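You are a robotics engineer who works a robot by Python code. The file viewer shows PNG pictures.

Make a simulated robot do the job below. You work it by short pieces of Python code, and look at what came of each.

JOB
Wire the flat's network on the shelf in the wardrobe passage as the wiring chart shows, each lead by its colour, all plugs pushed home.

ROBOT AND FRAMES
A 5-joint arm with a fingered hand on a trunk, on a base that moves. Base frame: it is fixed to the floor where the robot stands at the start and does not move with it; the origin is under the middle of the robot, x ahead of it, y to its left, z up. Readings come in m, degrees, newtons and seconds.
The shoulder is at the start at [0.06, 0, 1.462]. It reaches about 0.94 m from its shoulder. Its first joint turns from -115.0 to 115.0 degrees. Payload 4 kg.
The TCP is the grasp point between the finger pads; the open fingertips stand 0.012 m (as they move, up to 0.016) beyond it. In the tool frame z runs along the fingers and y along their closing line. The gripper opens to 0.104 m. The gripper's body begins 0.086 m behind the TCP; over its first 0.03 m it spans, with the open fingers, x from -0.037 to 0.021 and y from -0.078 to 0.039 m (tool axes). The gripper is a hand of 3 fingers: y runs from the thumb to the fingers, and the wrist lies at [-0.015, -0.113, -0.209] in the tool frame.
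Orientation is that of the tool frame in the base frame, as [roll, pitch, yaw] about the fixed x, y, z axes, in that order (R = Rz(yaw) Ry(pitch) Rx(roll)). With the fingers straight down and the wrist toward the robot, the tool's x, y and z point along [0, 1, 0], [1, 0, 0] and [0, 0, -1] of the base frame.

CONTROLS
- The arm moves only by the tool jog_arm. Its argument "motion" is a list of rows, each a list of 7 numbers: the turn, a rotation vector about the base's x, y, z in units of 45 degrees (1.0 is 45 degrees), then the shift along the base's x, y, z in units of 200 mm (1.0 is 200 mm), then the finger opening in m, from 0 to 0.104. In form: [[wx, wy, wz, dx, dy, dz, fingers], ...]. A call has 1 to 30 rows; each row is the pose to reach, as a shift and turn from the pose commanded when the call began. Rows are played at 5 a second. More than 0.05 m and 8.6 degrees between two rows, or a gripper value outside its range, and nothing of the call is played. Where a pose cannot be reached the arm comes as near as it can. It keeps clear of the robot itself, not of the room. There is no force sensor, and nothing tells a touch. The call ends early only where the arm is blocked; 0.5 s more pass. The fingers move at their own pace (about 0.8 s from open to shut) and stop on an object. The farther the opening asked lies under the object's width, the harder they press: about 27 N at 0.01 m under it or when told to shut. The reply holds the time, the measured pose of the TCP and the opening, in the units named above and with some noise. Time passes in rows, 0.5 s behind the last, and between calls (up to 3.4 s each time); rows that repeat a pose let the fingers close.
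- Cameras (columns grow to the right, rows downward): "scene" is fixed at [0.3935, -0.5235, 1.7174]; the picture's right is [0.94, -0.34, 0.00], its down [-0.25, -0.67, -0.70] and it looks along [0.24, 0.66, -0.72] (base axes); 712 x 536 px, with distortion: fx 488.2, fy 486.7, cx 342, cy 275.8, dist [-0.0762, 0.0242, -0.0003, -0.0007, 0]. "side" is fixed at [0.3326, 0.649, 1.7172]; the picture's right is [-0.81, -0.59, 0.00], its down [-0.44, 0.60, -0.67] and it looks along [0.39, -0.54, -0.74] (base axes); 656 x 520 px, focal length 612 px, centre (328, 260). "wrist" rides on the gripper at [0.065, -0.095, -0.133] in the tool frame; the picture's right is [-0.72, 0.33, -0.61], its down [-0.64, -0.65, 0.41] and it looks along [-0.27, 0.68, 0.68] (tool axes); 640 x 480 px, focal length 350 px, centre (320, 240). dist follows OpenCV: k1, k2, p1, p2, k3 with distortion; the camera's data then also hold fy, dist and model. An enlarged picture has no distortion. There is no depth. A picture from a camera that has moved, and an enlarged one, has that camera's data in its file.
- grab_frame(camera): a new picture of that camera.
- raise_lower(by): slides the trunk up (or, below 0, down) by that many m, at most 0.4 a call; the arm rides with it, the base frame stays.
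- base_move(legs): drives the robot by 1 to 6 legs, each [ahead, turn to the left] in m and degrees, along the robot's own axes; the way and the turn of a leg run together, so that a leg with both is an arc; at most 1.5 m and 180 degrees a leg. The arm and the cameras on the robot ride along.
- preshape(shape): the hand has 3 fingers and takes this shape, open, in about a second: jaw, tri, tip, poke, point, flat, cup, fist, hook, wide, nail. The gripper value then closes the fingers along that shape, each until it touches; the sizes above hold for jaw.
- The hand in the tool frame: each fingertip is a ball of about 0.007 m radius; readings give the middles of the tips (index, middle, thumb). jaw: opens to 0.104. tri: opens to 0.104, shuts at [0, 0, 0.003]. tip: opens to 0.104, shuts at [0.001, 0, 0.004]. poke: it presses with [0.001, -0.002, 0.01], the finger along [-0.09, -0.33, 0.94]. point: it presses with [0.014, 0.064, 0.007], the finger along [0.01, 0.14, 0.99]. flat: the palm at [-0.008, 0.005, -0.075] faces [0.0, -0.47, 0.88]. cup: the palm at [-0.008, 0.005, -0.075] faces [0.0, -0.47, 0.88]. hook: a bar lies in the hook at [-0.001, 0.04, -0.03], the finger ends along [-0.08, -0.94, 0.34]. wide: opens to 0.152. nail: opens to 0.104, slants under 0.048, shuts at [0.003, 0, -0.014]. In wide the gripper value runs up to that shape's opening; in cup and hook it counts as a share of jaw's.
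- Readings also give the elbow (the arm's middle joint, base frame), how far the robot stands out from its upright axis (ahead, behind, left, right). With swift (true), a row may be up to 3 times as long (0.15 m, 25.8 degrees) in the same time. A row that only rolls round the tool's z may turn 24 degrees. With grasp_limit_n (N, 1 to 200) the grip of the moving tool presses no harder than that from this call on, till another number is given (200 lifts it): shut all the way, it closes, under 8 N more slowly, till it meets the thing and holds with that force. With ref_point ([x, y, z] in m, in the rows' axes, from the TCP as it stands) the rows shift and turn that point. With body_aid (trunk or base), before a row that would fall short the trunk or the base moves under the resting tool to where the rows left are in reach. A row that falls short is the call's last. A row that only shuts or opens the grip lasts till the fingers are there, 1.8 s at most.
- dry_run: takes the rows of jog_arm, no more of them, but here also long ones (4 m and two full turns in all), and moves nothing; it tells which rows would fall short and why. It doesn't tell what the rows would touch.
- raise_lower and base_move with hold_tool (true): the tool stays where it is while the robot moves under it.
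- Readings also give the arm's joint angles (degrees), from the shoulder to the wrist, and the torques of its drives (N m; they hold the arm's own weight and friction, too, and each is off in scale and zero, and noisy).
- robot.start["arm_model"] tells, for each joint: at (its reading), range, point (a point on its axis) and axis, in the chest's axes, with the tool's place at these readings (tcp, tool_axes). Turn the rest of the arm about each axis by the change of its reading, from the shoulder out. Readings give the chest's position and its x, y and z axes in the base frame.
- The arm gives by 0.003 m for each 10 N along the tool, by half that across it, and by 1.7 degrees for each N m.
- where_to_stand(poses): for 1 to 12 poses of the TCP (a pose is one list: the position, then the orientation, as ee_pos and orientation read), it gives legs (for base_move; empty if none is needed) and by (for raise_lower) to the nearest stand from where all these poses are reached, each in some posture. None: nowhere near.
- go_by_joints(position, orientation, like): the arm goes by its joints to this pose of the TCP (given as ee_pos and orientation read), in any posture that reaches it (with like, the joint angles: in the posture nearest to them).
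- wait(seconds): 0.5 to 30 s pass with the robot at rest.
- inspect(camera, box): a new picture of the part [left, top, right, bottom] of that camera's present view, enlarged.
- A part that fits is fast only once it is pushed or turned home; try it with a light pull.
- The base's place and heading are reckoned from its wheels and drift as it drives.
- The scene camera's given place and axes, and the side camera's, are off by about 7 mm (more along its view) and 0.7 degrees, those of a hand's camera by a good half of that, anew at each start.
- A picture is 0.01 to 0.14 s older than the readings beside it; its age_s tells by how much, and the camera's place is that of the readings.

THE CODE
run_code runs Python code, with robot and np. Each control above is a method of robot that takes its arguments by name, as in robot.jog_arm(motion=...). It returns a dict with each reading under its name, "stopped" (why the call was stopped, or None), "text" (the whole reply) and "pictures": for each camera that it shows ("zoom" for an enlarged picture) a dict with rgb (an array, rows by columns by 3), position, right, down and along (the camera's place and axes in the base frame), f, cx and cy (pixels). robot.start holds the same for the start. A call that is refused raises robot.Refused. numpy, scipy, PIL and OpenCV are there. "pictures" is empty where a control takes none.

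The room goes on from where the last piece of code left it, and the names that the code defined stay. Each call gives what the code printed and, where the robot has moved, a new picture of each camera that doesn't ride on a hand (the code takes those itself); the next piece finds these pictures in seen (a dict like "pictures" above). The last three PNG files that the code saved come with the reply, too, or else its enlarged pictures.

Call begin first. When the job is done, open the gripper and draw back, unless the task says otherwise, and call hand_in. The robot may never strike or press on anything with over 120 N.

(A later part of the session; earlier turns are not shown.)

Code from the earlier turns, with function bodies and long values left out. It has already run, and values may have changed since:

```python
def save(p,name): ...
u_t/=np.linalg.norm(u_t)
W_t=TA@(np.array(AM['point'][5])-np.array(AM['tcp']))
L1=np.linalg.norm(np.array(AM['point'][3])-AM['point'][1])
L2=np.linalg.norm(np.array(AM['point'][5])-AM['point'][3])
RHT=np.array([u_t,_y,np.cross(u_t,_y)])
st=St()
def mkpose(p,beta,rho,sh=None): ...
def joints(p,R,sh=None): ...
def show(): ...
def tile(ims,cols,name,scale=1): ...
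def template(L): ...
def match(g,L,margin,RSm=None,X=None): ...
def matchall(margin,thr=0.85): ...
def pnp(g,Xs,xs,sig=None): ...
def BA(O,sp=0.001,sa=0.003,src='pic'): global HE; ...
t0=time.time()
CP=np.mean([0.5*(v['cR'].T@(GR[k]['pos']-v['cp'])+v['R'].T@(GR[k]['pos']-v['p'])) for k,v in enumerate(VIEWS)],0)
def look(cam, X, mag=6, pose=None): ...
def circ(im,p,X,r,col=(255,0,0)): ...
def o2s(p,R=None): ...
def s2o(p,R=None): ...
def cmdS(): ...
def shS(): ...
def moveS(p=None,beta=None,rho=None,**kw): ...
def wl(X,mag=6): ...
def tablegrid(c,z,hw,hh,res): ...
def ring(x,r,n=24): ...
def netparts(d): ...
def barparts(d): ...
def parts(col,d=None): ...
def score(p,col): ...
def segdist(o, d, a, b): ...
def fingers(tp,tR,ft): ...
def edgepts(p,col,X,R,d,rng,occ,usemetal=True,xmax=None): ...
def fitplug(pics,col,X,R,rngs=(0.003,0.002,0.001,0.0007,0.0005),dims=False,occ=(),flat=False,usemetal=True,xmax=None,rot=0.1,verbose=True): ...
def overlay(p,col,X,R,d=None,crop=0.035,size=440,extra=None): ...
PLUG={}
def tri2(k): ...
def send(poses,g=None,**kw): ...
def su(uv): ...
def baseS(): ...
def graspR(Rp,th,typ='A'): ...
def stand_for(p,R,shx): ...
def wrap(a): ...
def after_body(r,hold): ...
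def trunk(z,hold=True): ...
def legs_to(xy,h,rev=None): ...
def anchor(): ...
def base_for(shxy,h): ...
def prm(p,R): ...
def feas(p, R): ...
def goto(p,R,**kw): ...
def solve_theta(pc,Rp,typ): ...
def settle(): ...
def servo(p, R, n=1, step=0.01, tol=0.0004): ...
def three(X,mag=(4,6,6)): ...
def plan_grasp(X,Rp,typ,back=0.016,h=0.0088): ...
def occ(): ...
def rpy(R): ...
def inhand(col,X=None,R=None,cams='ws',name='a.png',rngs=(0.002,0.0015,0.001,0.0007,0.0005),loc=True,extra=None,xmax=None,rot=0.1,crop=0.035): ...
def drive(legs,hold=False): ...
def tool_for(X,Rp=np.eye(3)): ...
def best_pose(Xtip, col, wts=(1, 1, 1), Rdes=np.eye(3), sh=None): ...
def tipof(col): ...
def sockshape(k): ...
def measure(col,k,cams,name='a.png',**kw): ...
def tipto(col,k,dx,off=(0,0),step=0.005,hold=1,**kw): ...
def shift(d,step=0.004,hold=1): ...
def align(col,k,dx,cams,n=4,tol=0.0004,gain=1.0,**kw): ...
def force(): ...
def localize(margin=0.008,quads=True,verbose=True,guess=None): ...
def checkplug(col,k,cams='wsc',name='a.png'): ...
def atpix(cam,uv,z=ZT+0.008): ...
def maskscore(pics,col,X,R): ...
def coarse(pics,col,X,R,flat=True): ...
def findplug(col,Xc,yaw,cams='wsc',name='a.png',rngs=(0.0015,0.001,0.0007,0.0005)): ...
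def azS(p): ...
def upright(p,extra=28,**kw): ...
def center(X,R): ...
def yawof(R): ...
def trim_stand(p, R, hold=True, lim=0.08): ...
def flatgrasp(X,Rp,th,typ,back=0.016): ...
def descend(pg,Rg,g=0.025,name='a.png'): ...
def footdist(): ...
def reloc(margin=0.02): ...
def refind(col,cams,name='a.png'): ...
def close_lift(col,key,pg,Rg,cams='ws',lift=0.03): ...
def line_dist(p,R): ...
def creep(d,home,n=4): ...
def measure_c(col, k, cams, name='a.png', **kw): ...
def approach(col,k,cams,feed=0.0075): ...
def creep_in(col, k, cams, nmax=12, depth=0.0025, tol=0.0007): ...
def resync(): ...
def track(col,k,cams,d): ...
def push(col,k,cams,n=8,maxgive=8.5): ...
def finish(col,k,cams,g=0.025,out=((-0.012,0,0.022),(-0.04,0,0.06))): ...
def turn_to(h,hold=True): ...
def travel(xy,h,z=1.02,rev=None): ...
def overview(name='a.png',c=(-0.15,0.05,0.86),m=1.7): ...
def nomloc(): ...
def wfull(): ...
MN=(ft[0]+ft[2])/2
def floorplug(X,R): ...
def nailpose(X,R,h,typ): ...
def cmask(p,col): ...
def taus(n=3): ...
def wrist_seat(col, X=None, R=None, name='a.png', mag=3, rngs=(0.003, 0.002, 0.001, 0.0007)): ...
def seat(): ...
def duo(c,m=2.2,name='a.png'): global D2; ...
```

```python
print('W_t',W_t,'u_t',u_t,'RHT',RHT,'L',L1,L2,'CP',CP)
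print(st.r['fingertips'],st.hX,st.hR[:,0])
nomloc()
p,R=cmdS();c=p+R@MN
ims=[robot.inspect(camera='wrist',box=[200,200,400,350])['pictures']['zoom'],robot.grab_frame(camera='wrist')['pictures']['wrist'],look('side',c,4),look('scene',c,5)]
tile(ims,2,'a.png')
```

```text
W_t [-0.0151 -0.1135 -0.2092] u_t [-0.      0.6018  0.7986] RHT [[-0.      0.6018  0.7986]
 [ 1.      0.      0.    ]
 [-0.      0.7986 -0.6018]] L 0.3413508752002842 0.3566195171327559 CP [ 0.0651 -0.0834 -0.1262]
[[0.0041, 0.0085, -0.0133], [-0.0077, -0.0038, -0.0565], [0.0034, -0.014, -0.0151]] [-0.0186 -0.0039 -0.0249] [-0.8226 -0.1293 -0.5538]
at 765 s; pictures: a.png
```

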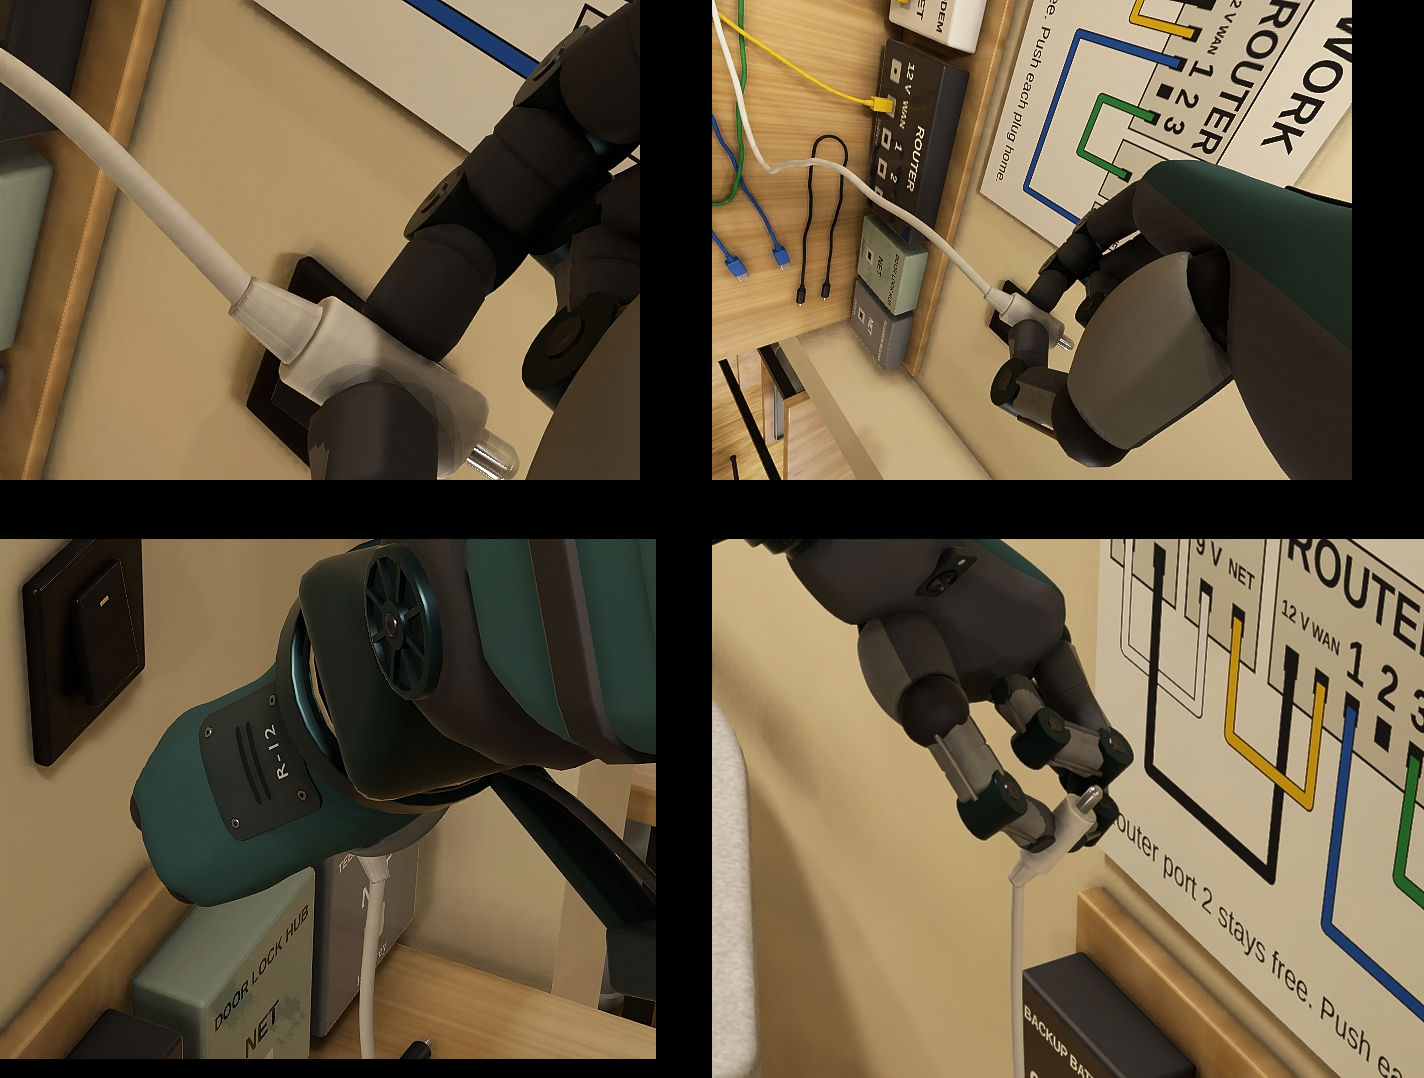

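```python
print([j['range'] for j in robot.start['arm_model']['joints']] if 'joints' in robot.start['arm_model'] else robot.start['arm_model'])
for p in [(-0.16,0.075,1.22),(-0.16,0.05,1.15),(-0.16,0.05,1.10)]:
    print(joints(s2o(p),mkpose(s2o(p),55,-95)))
moveS([-0.16,0.075,1.22],50,-92,step=0.012);moveS([-0.16,0.055,1.15],55,-95,step=0.012,hold=1);seat();show()
duo([-0.15,0.15,0.9],1.7)
```

```text
{'at': [-1.65, 92.94, 0.0, 137.43, 0.0, -115.17, 2.59], 'range': [[-112.0, 112.0], [-18.0, 155.0], [0.0, 0.0], [2.0, 147.0], [0.0, 0.0], [-115.0, 115.0], [-172.0, 172.0]], 'point': [[0.06, -0.0001, -0.0999], [0.06, -0.0001, 0.0001], [0.1616, 0.0028, -0.0052], [0.3968, 0.0096, -0.0546], [0.3333, 0.0078, -0.1558], [0.1476, 0.0024, -0.3096], [0.2109, 0.0043, -0.3394]], 'axis': [[0.0, 0.0001, -1.0], [-0.0288, 0.9996, 0.0001], [0.0, 0.0, 0.0], [-0.0288, 0.9996, 0.0001], [0.0, 0.0, 0.0], [-0.0288, 0.9996, 0.0001], [0.9044, 0.0261, -0.4258]], 'slides': [False, False, False, False, False, False, False], 'tcp': [0.3453, 0.0248, -0.4411], 'tool_axes': [[-0.0096, 0.9991, 0.0409], [0.8849, -0.0106, 0.4656], [0.4656, 0.0407, -0.884]]}
[-31.6152 -28.6167  50.2105  33.4062 -95.       0.6321]
[-33.0203 -18.5869  42.8524  30.7345 -95.       0.6498]
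[-33.0203 -13.0765  40.6341  27.4424 -95.       0.6546]
w 0.0056 [0.004, 0.0068, -0.0134] [0.0025, -0.0152, -0.0154]
t 769.1 p [0.6286 0.0826 1.146 ] cmd-p mm [-1.59    2.7701 -1.5314] dR [0.15 0.1  0.01] w 0.0056 q [-44.7  64.9  55.5  24.5 -95.1] tau [ -0.01 -18.96  -6.04  -0.5   -0.02] base [ -0.0152   0.5904 -77.7   ] sh [-0.0013  0.5328  1.3819]
at 769 s; pictures: scene, side, a.png
```

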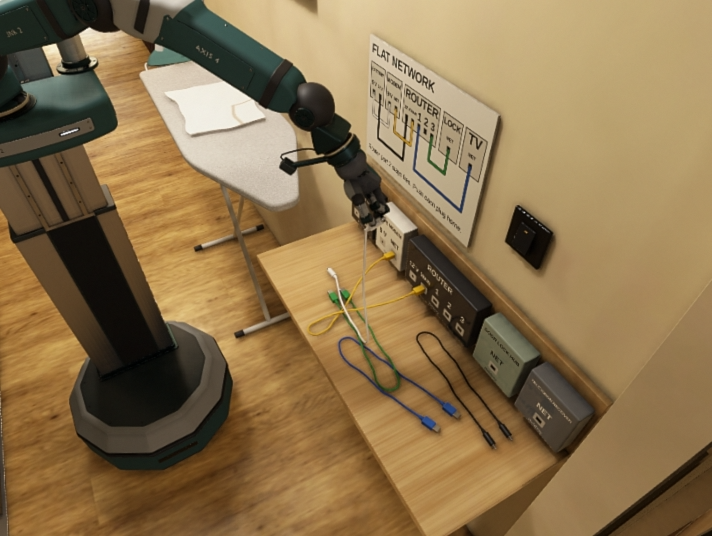

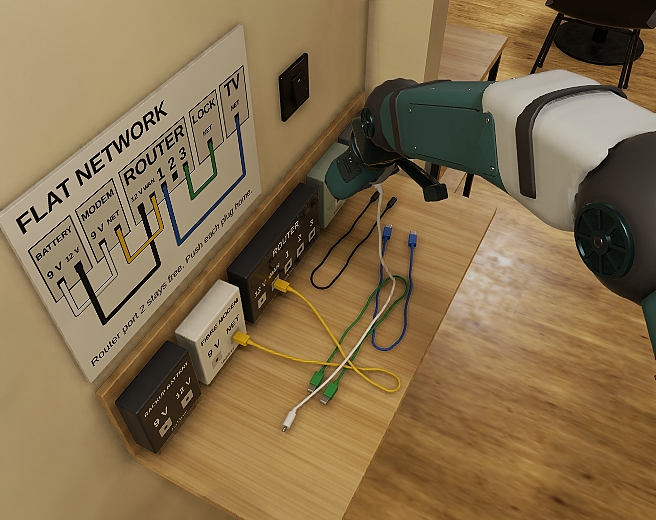

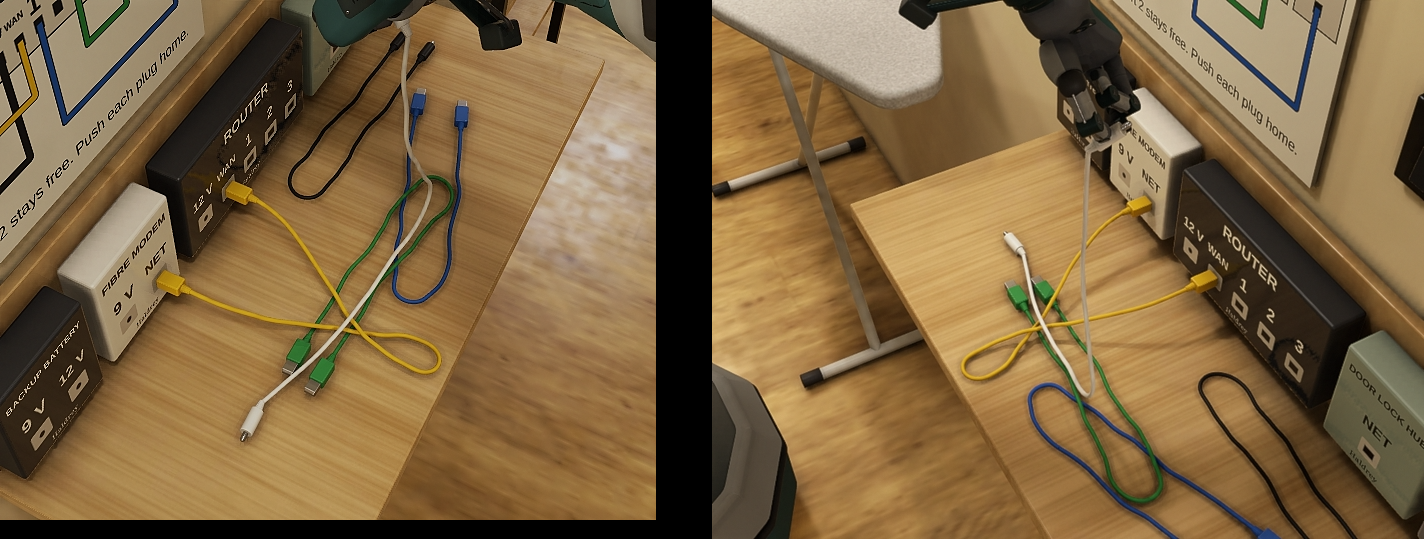

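```python
W=[((-0.155,0.075,1.095),60,-100),((-0.145,0.14,1.06),70,-110),((-0.13,0.21,1.015),80,-122),((-0.12,0.27,0.95),88,-133)]
for p,b,r in W:print(joints(s2o(p),mkpose(s2o(p),b,r)))
for p,b,r in W:moveS(p,b,r,step=0.012,astep=3)
seat();show()
duo([-0.15,0.22,0.87],1.9)
```

```text
[ -31.3042  -13.1731   40.1921   32.981  -100.        0.6555]
[ -26.8066  -11.4063   40.4317   40.9746 -110.        0.655 ]
[ -21.4478   -5.9872   35.7927   50.1945 -122.        0.6642]
[ -16.7745    4.9638   24.0779   58.9583 -133.        0.6826]
w 0.0048 [0.0047, 0.0082, -0.0136] [0.0036, -0.0135, -0.0153]
t 776.8 p [0.6304 0.3025 0.946 ] cmd-p mm [ 2.3188  1.4849 -1.5314] dR [-0.03 -0.08 -0.18] w 0.0048 q [ -60.6   88.3   36.9   52.7 -133.4] tau [ -0.57 -18.51  -5.1    0.15  -0.04] base [ -0.0151   0.5904 -77.7   ] sh [-0.0017  0.533   1.3821]
at 777 s; pictures: scene, side, a.png
```

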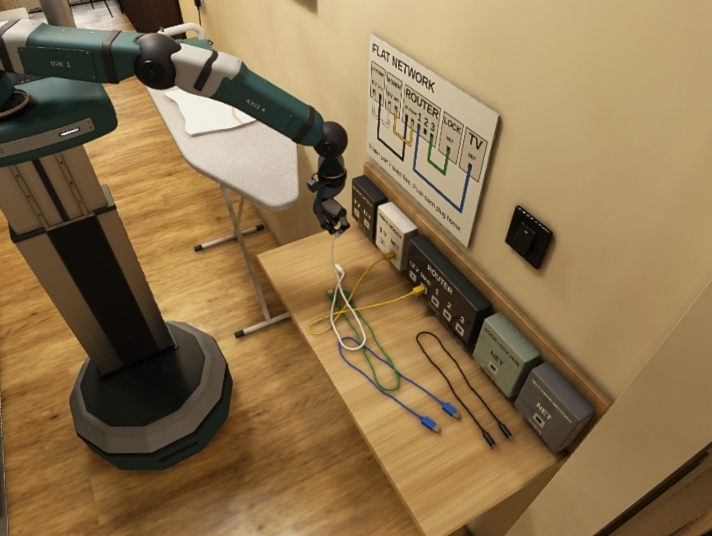

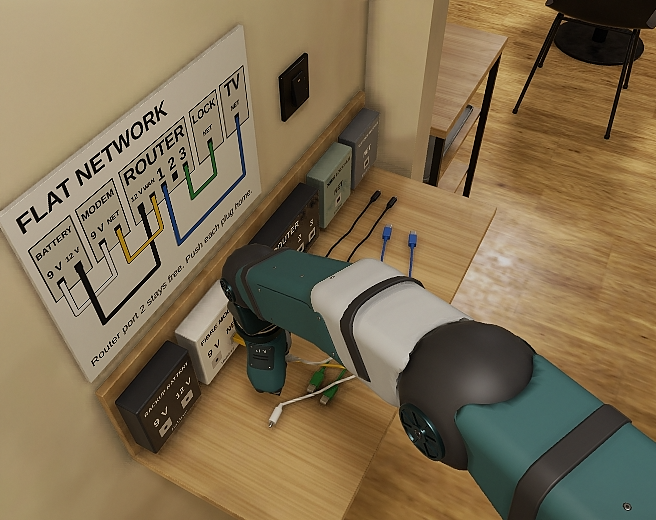

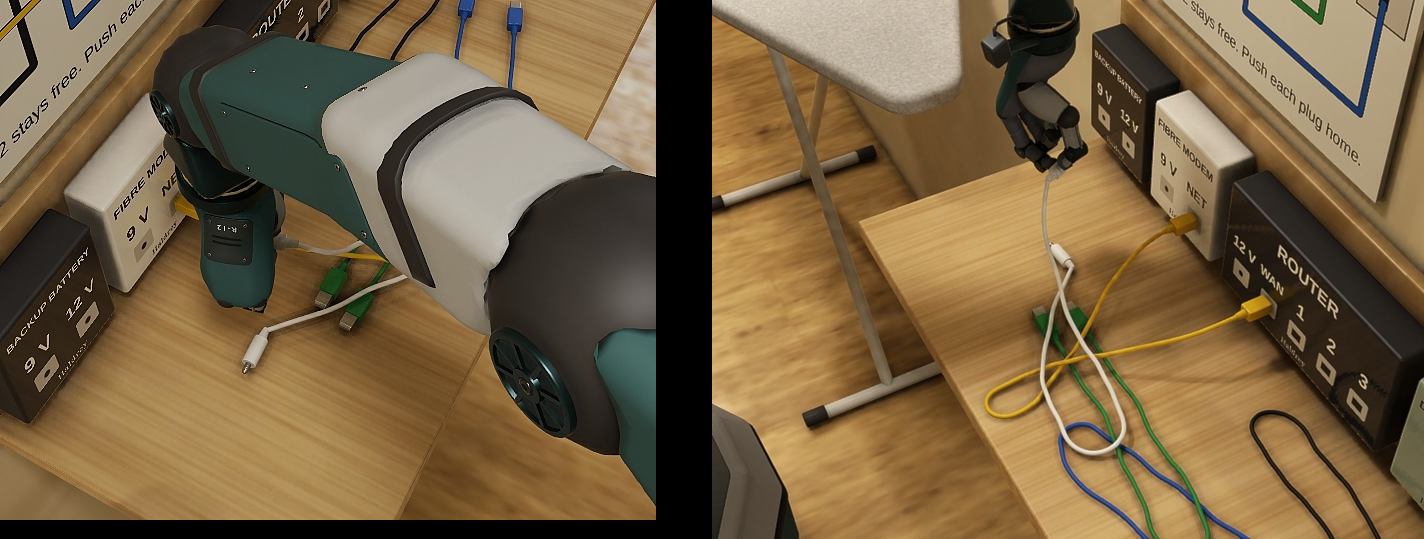

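```python
for p in [(-0.19,0.29,0.94),(-0.19,0.32,0.90)]:print(joints(s2o(p),mkpose(s2o(p),90,-138)))
moveS([-0.19,0.29,0.94],90,-138,step=0.012,astep=3,hold=1);seat()
trunk(1.22);seat();show();print(cmdS()[0])
duo([-0.15,0.25,0.85],2.2)
```

```text
[ -18.0899   -7.3882   53.2995   44.0887 -138.        0.6239]
[ -15.4914   -3.239    52.8288   40.4102 -138.        0.6251]
w 0.0044 [0.0047, 0.0082, -0.0136] [0.0018, -0.0143, -0.015]
w 0.0045 [0.0047, 0.0082, -0.0136] [0.0018, -0.0143, -0.015]
t 781.9 p [0.5617 0.3105 0.9374] cmd-p mm [0. 0. 0.] dR [ 0.06 -0.02 -0.03] w 0.0045 q [ -59.3   55.5   76.8   47.7 -138.1] tau [ -0.24 -15.83  -4.56   0.23   0.09] base [ -0.0152   0.5904 -77.7   ] sh [-0.0013  0.5319  1.2228]
[-0.1891  0.2876  0.9429]
at 782 s; pictures: scene, side, a.png
```

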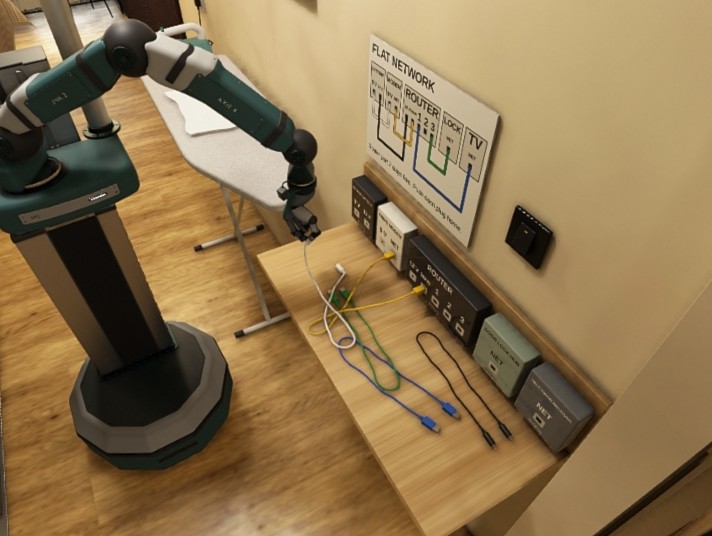

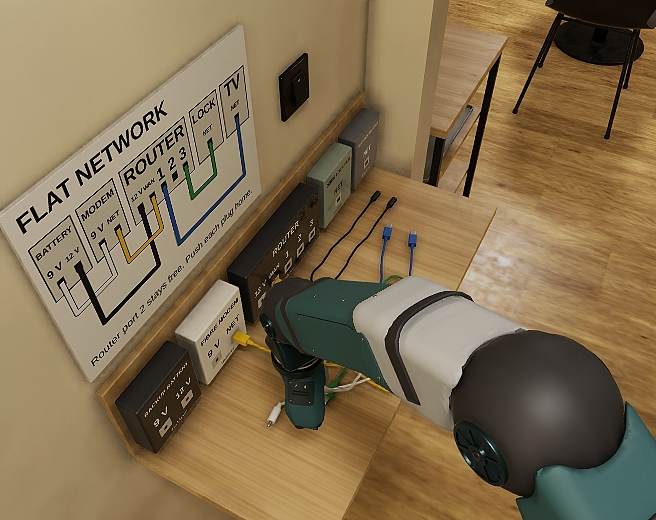

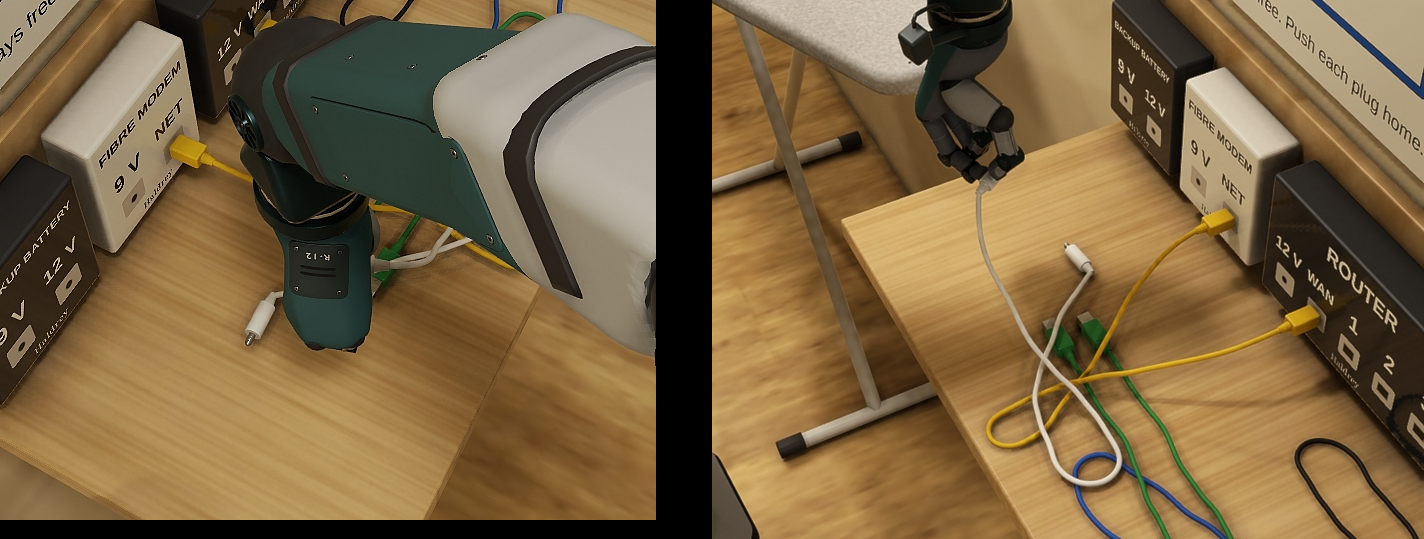

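```python
moveS([-0.185,0.335,0.88],95,-140,step=0.01,astep=3);moveS([-0.18,0.345,0.83],100,-140,step=0.008,astep=3,hold=1);seat()
g=localize(0.012)
print(taus());show()
c=cmdS()[0]
tile([look('side',c,4),look('scene',c,5),robot.grab_frame(camera='wrist')['pictures']['wrist']],3,'a.png',0.8)
```

```text
w 0.0045 [0.0047, 0.0082, -0.0136] [0.0018, -0.0143, -0.015]
localize failed 0
localize failed 0
[-17.68    -4.1667   0.42  ]
t 787.3 p [0.5612 0.3678 0.8236] cmd-p mm [0.476  0.8217 0.8686] dR [ 0.02  0.28 -0.32] w 0.0045 q [ -64.6   72.7   63.4   53.7 -140.4] tau [ -0.31 -17.54  -4.29   0.39   0.04] base [ -0.0152   0.5904 -77.7   ] sh [-0.0013  0.532   1.2228]
at 787 s; pictures: scene, side, a.png
```

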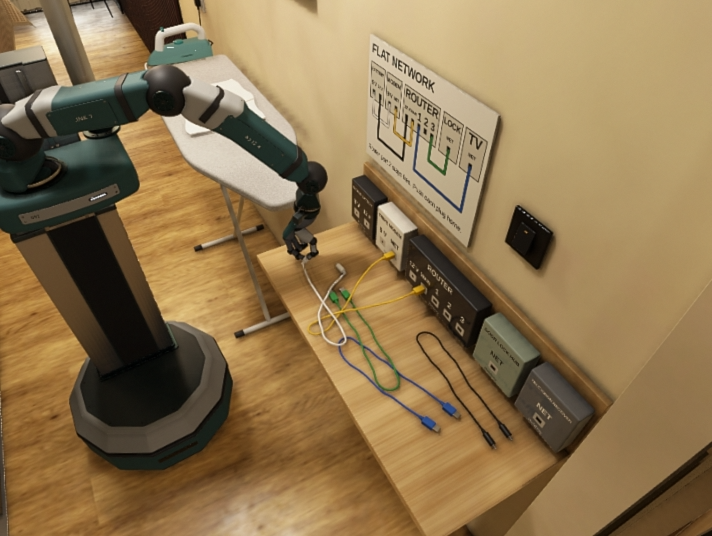

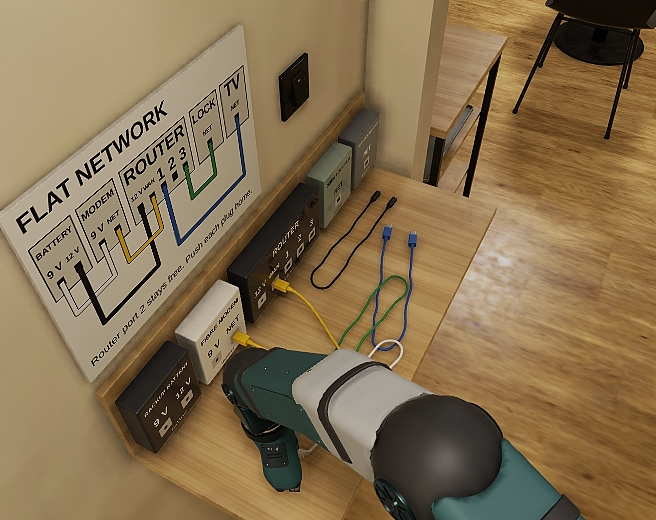

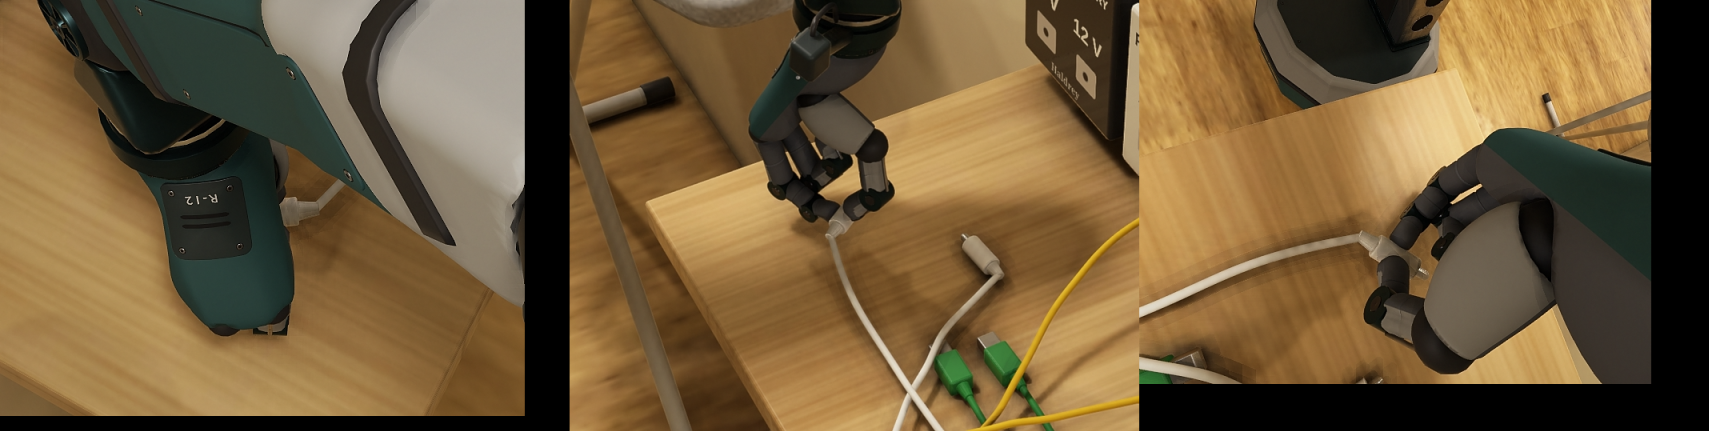

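```python
print(joints(s2o([-0.155,0.372,0.81]),mkpose(s2o([-0.155,0.372,0.81]),100,-140)))
moveS([-0.155,0.372,0.825],100,-140,step=0.006,astep=3,hold=1);seat();print(taus())
for z in [0.816,0.812,0.809,0.806,0.803]:
    moveS([-0.155,0.372,z],step=0.003,hold=1);t=taus(2);print(z,t,(o2s(st.p)[2]-z)*1000)
    if z==0.816:t0=t
    if t[0]-t0[0]>1.5:break
seat();nomloc();c=cmdS()[0]
tile([look('side',c,3),look('scene',c,4),robot.grab_frame(camera='wrist')['pictures']['wrist']],3,'a.png',0.8)
```

```text
[  -9.5409   -5.9225   43.7581   62.1645 -140.        0.6477]
w 0.0045 [0.0047, 0.0082, -0.0136] [0.0018, -0.0143, -0.015]
[-17.8467  -4.3667   0.4267]
0.816 [-17.79  -4.26   0.43] -0.7686079257800404
0.812 [-17.825  -4.23    0.375] -0.6686079257801625
0.809 [-15.66   -3.465   0.51 ] -0.5686079257801735
w 0.0042 [0.0051, 0.0076, -0.0126] [0.0014, -0.0127, -0.0156]
at 797 s; pictures: scene, side, a.png
```

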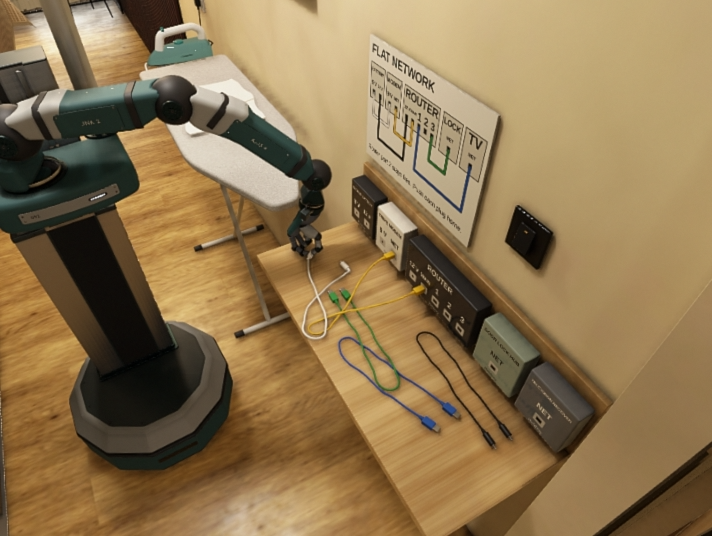

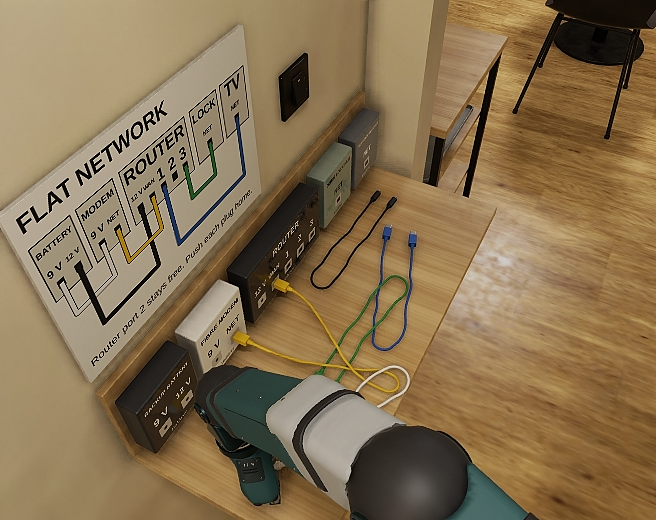

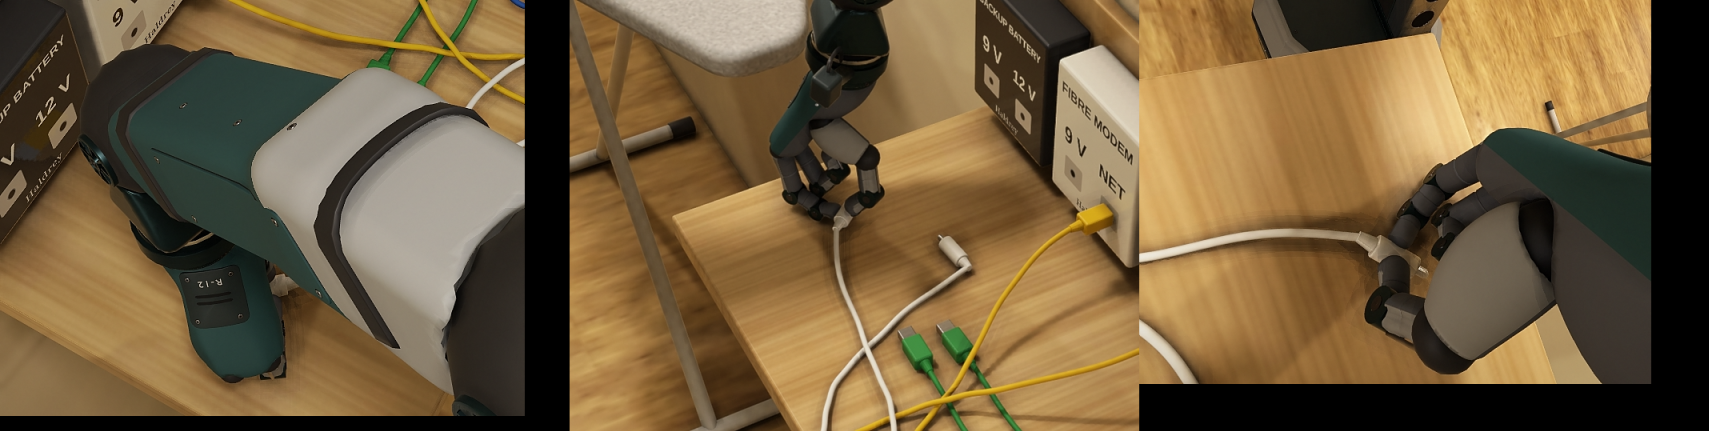

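```python
moveS([-0.155,0.372,0.8105],step=0.003,hold=1)
duo([-0.22,0.22,0.81],3.5)
```

```text
at 797 s; pictures: scene, side, a.png
```

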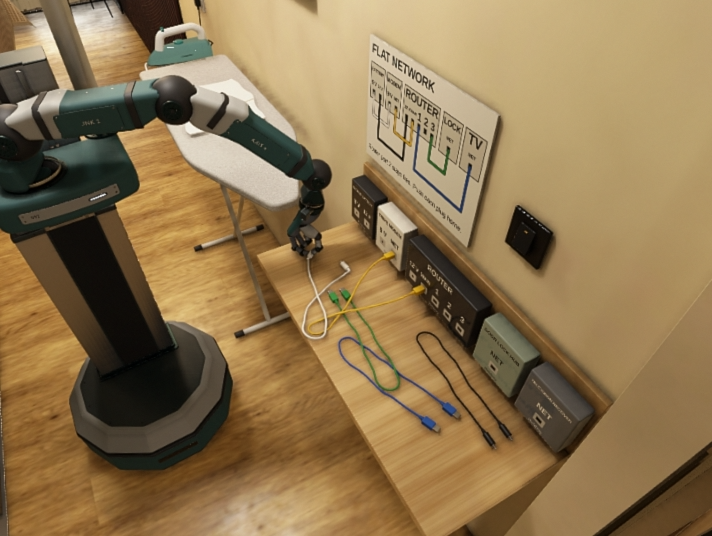

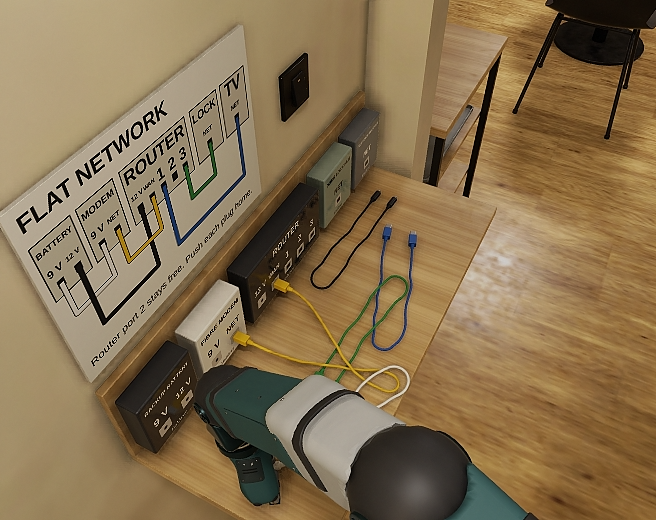

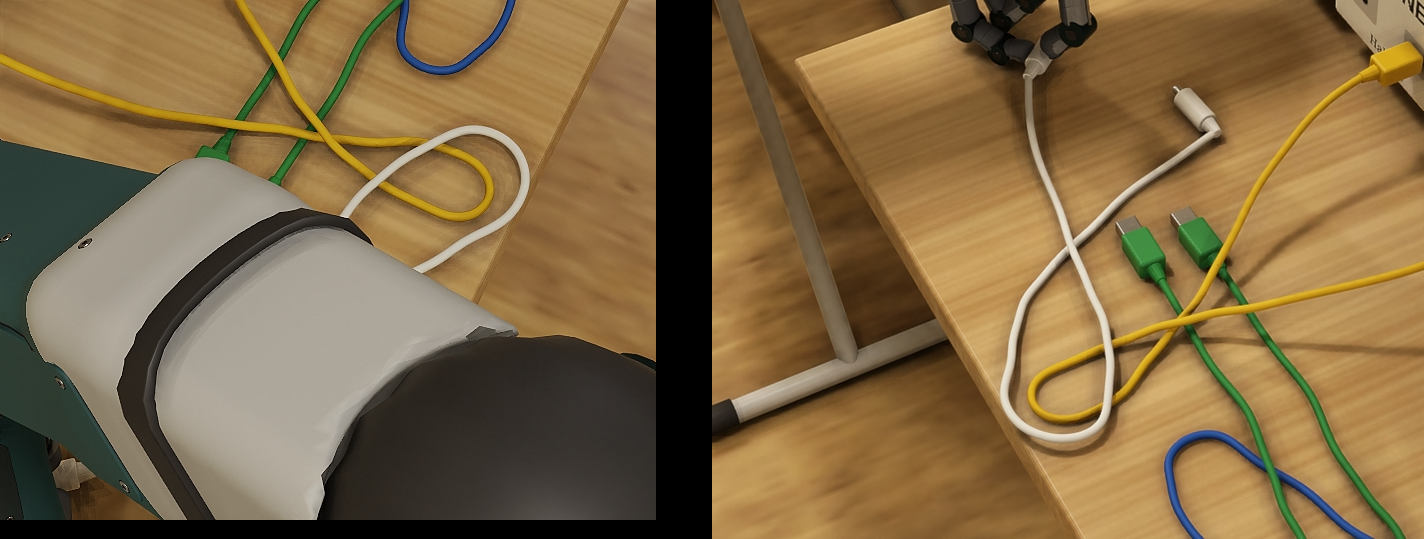

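```python
moveS([-0.155,0.372,0.812],g=0.013,step=0.003,hold=3);print(st.w,st.r['fingertips'],taus(1))
moveS([-0.155,0.372,0.815],g=0.022,step=0.003,hold=3);print(st.w,st.r['fingertips'],taus(1))
a=look('scene',cmdS()[0],4)
moveS([-0.155,0.372,0.84],step=0.005);moveS([-0.19,0.36,0.92],90,-120,step=0.02,hold=1)
tile([a,look('scene',np.array([-0.15,0.3,0.81]),4),look('side',np.array([-0.15,0.33,0.81]),3)],3,'a.png',0.8)
```

```text
0.0148 [[0.0041, 0.0149, -0.0143], [-0.0081, -0.0025, -0.0555], [0.0026, -0.0147, -0.0148]] [-15.02  -3.04   0.73]
0.0243 [[0.0019, 0.02, -0.0128], [-0.0078, -0.0024, -0.0477], [0.0015, -0.0191, -0.0153]] [-16.72  -4.37   0.08]
at 804 s; pictures: scene, side, a.png
```

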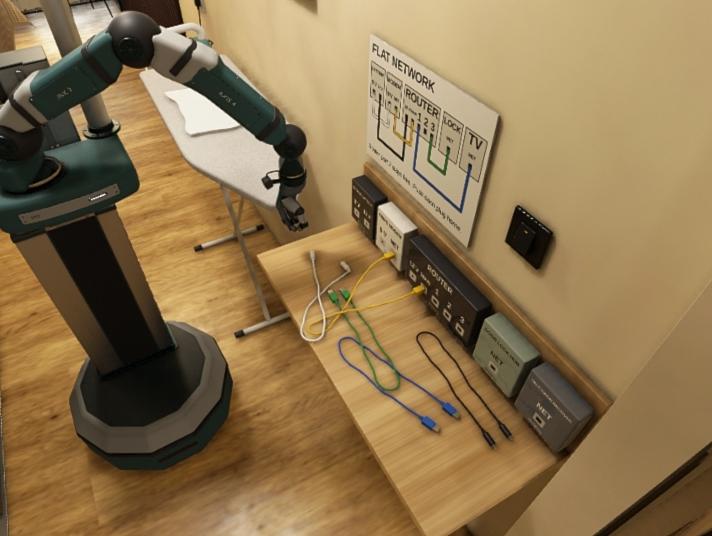

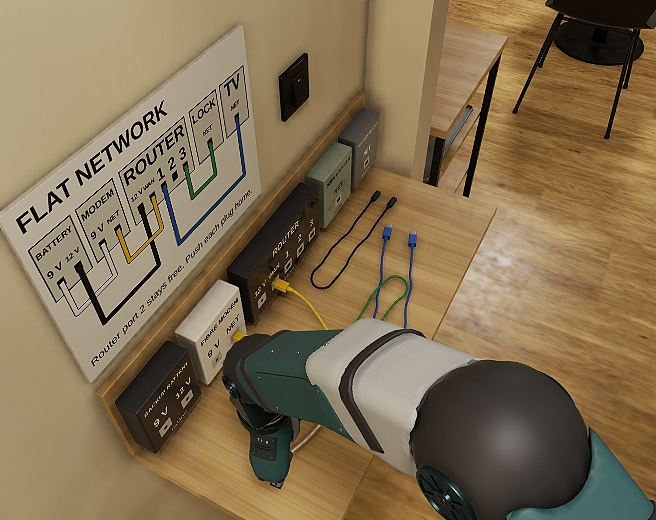

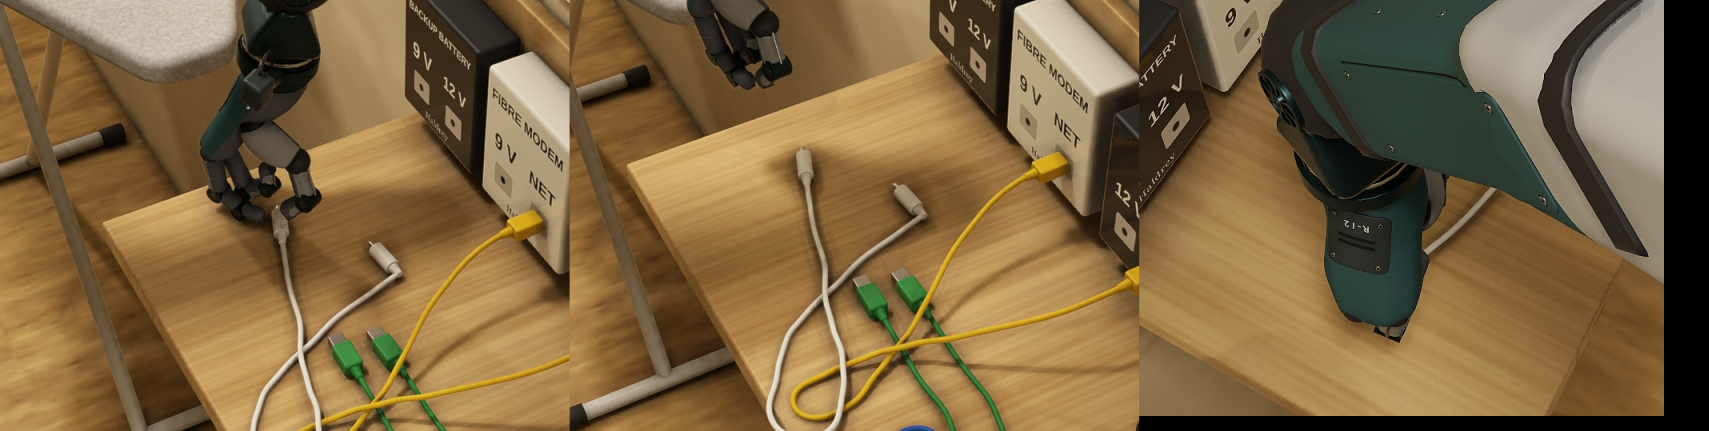

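```python
moveS([-0.25,0.30,0.98],90,-60,step=0.03);upright([-0.27,0.20,0.98]);reloc()
overview()
print(atpix('scene',(313,256)),atpix('scene',(345,267)))
PLUG['wh1']=findplug('white',atpix('scene',(313,256)),65,cams='sc',name='b.png')
PLUG['wh2']=findplug('white',atpix('scene',(345,267)),95,cams='sc',name='c.png')
for k in ['wh1','wh2']:print(k,center(*PLUG[k]),yawof(PLUG[k][1]))
```

```text
localize failed 2
localize failed 2
Traceback (most recent call last):
  File "code102", line 1, in <module>
    moveS([-0.25,0.30,0.98],90,-60,step=0.03);upright([-0.27,0.20,0.98]);reloc()
                                                                         ~~~~~^^
  File "code49", line 5, in reloc
    if localize(0.016) is None:raise Exception('no localisation')
                               ^^^^^^^^^^^^^^^^^^^^^^^^^^^^^^^^^^
Exception: no localisation
at 809 s; pictures: scene, side, 1527_zoom.png, 1528_zoom.png, 1529_zoom.png
```

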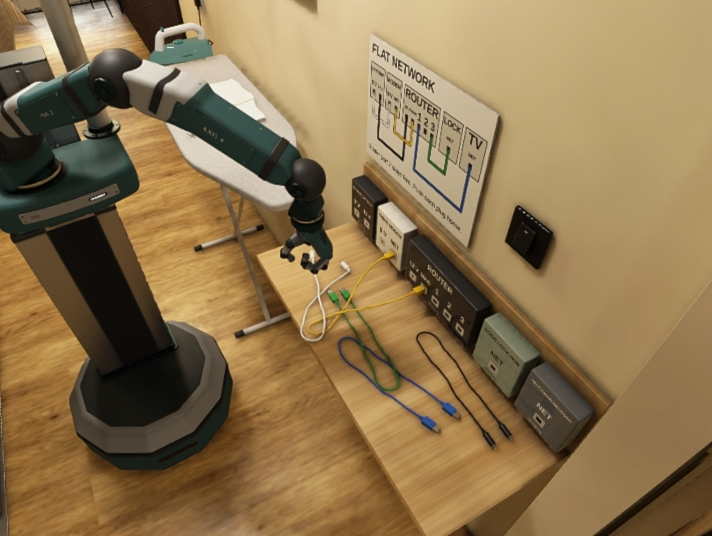

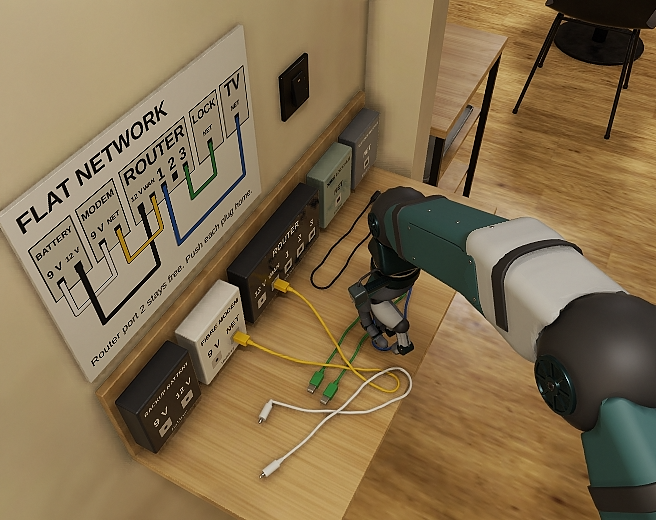

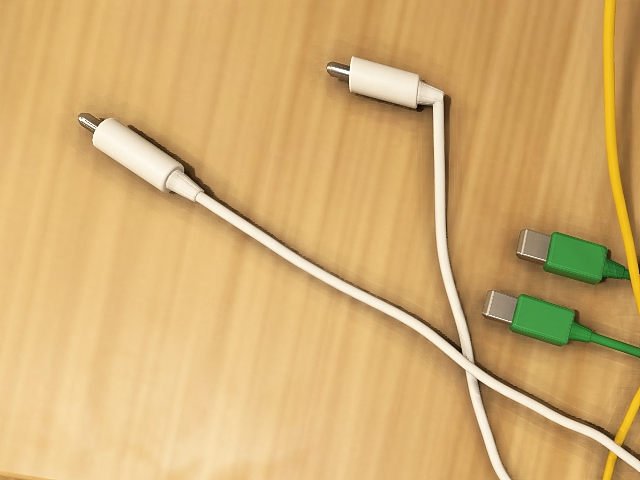

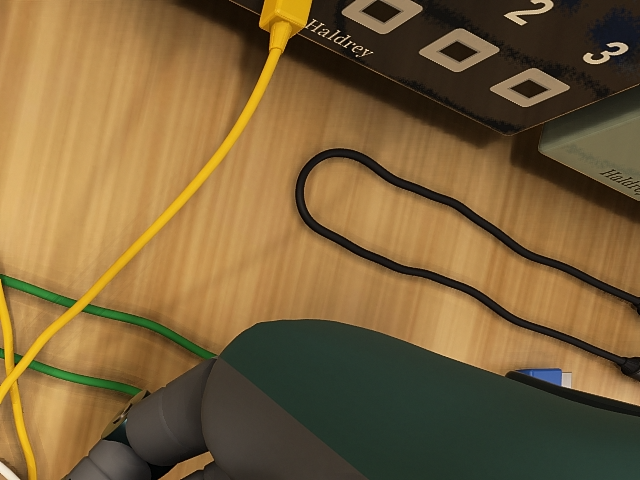

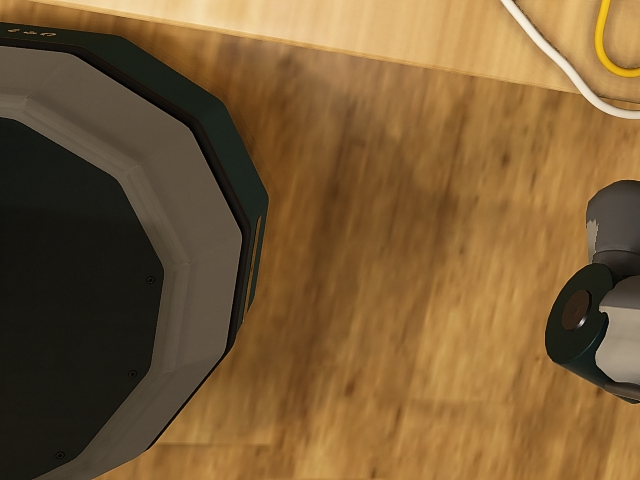

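```python
moveS([-0.22,0.20,0.95],60,10);reloc()
PLUG['wh1']=findplug('white',atpix('side',(272,467)),65,cams='sc',name='b.png')
PLUG['wh2']=findplug('white',atpix('side',(266,410)),90,cams='sc',name='c.png')
for k in ['wh1','wh2']:print(k,center(*PLUG[k]),yawof(PLUG[k][1]))
overview()
```

```text
coarse 10 0 shift mm [-3.6  2.  -7.6] yaw -0.02
loc n=19 med=0.03px tcp [-0.2239  0.2015  0.9441] true-cmd mm [-0.25 -0.5   1.69] deg [0.16 0.32 0.11]
anchored: base [ -0.7184   0.6554 -86.534 ] sh [-0.7148  0.5955  1.2224]
  coarse score -0.03 [0.7 2.3 1.6]
white X [-0.1529  0.3873  0.8059] rpy [-0.   1.8 68.3] n [96, 21, 15, 0] med 0.14
  coarse score 0.9 [ 0.1 -1.4  1.5]
white X [-0.1009  0.3071  0.8064] rpy [ 0.   1.5 94.4] n [67, 18, 57, 6] med 0.26
wh1 [-0.1577  0.3752  0.8063] 68.25085514047093
wh2 [-0.0999  0.2941  0.8067] 94.43659613096425
at 811 s; pictures: scene, side, b.png, c.png, a.png
```

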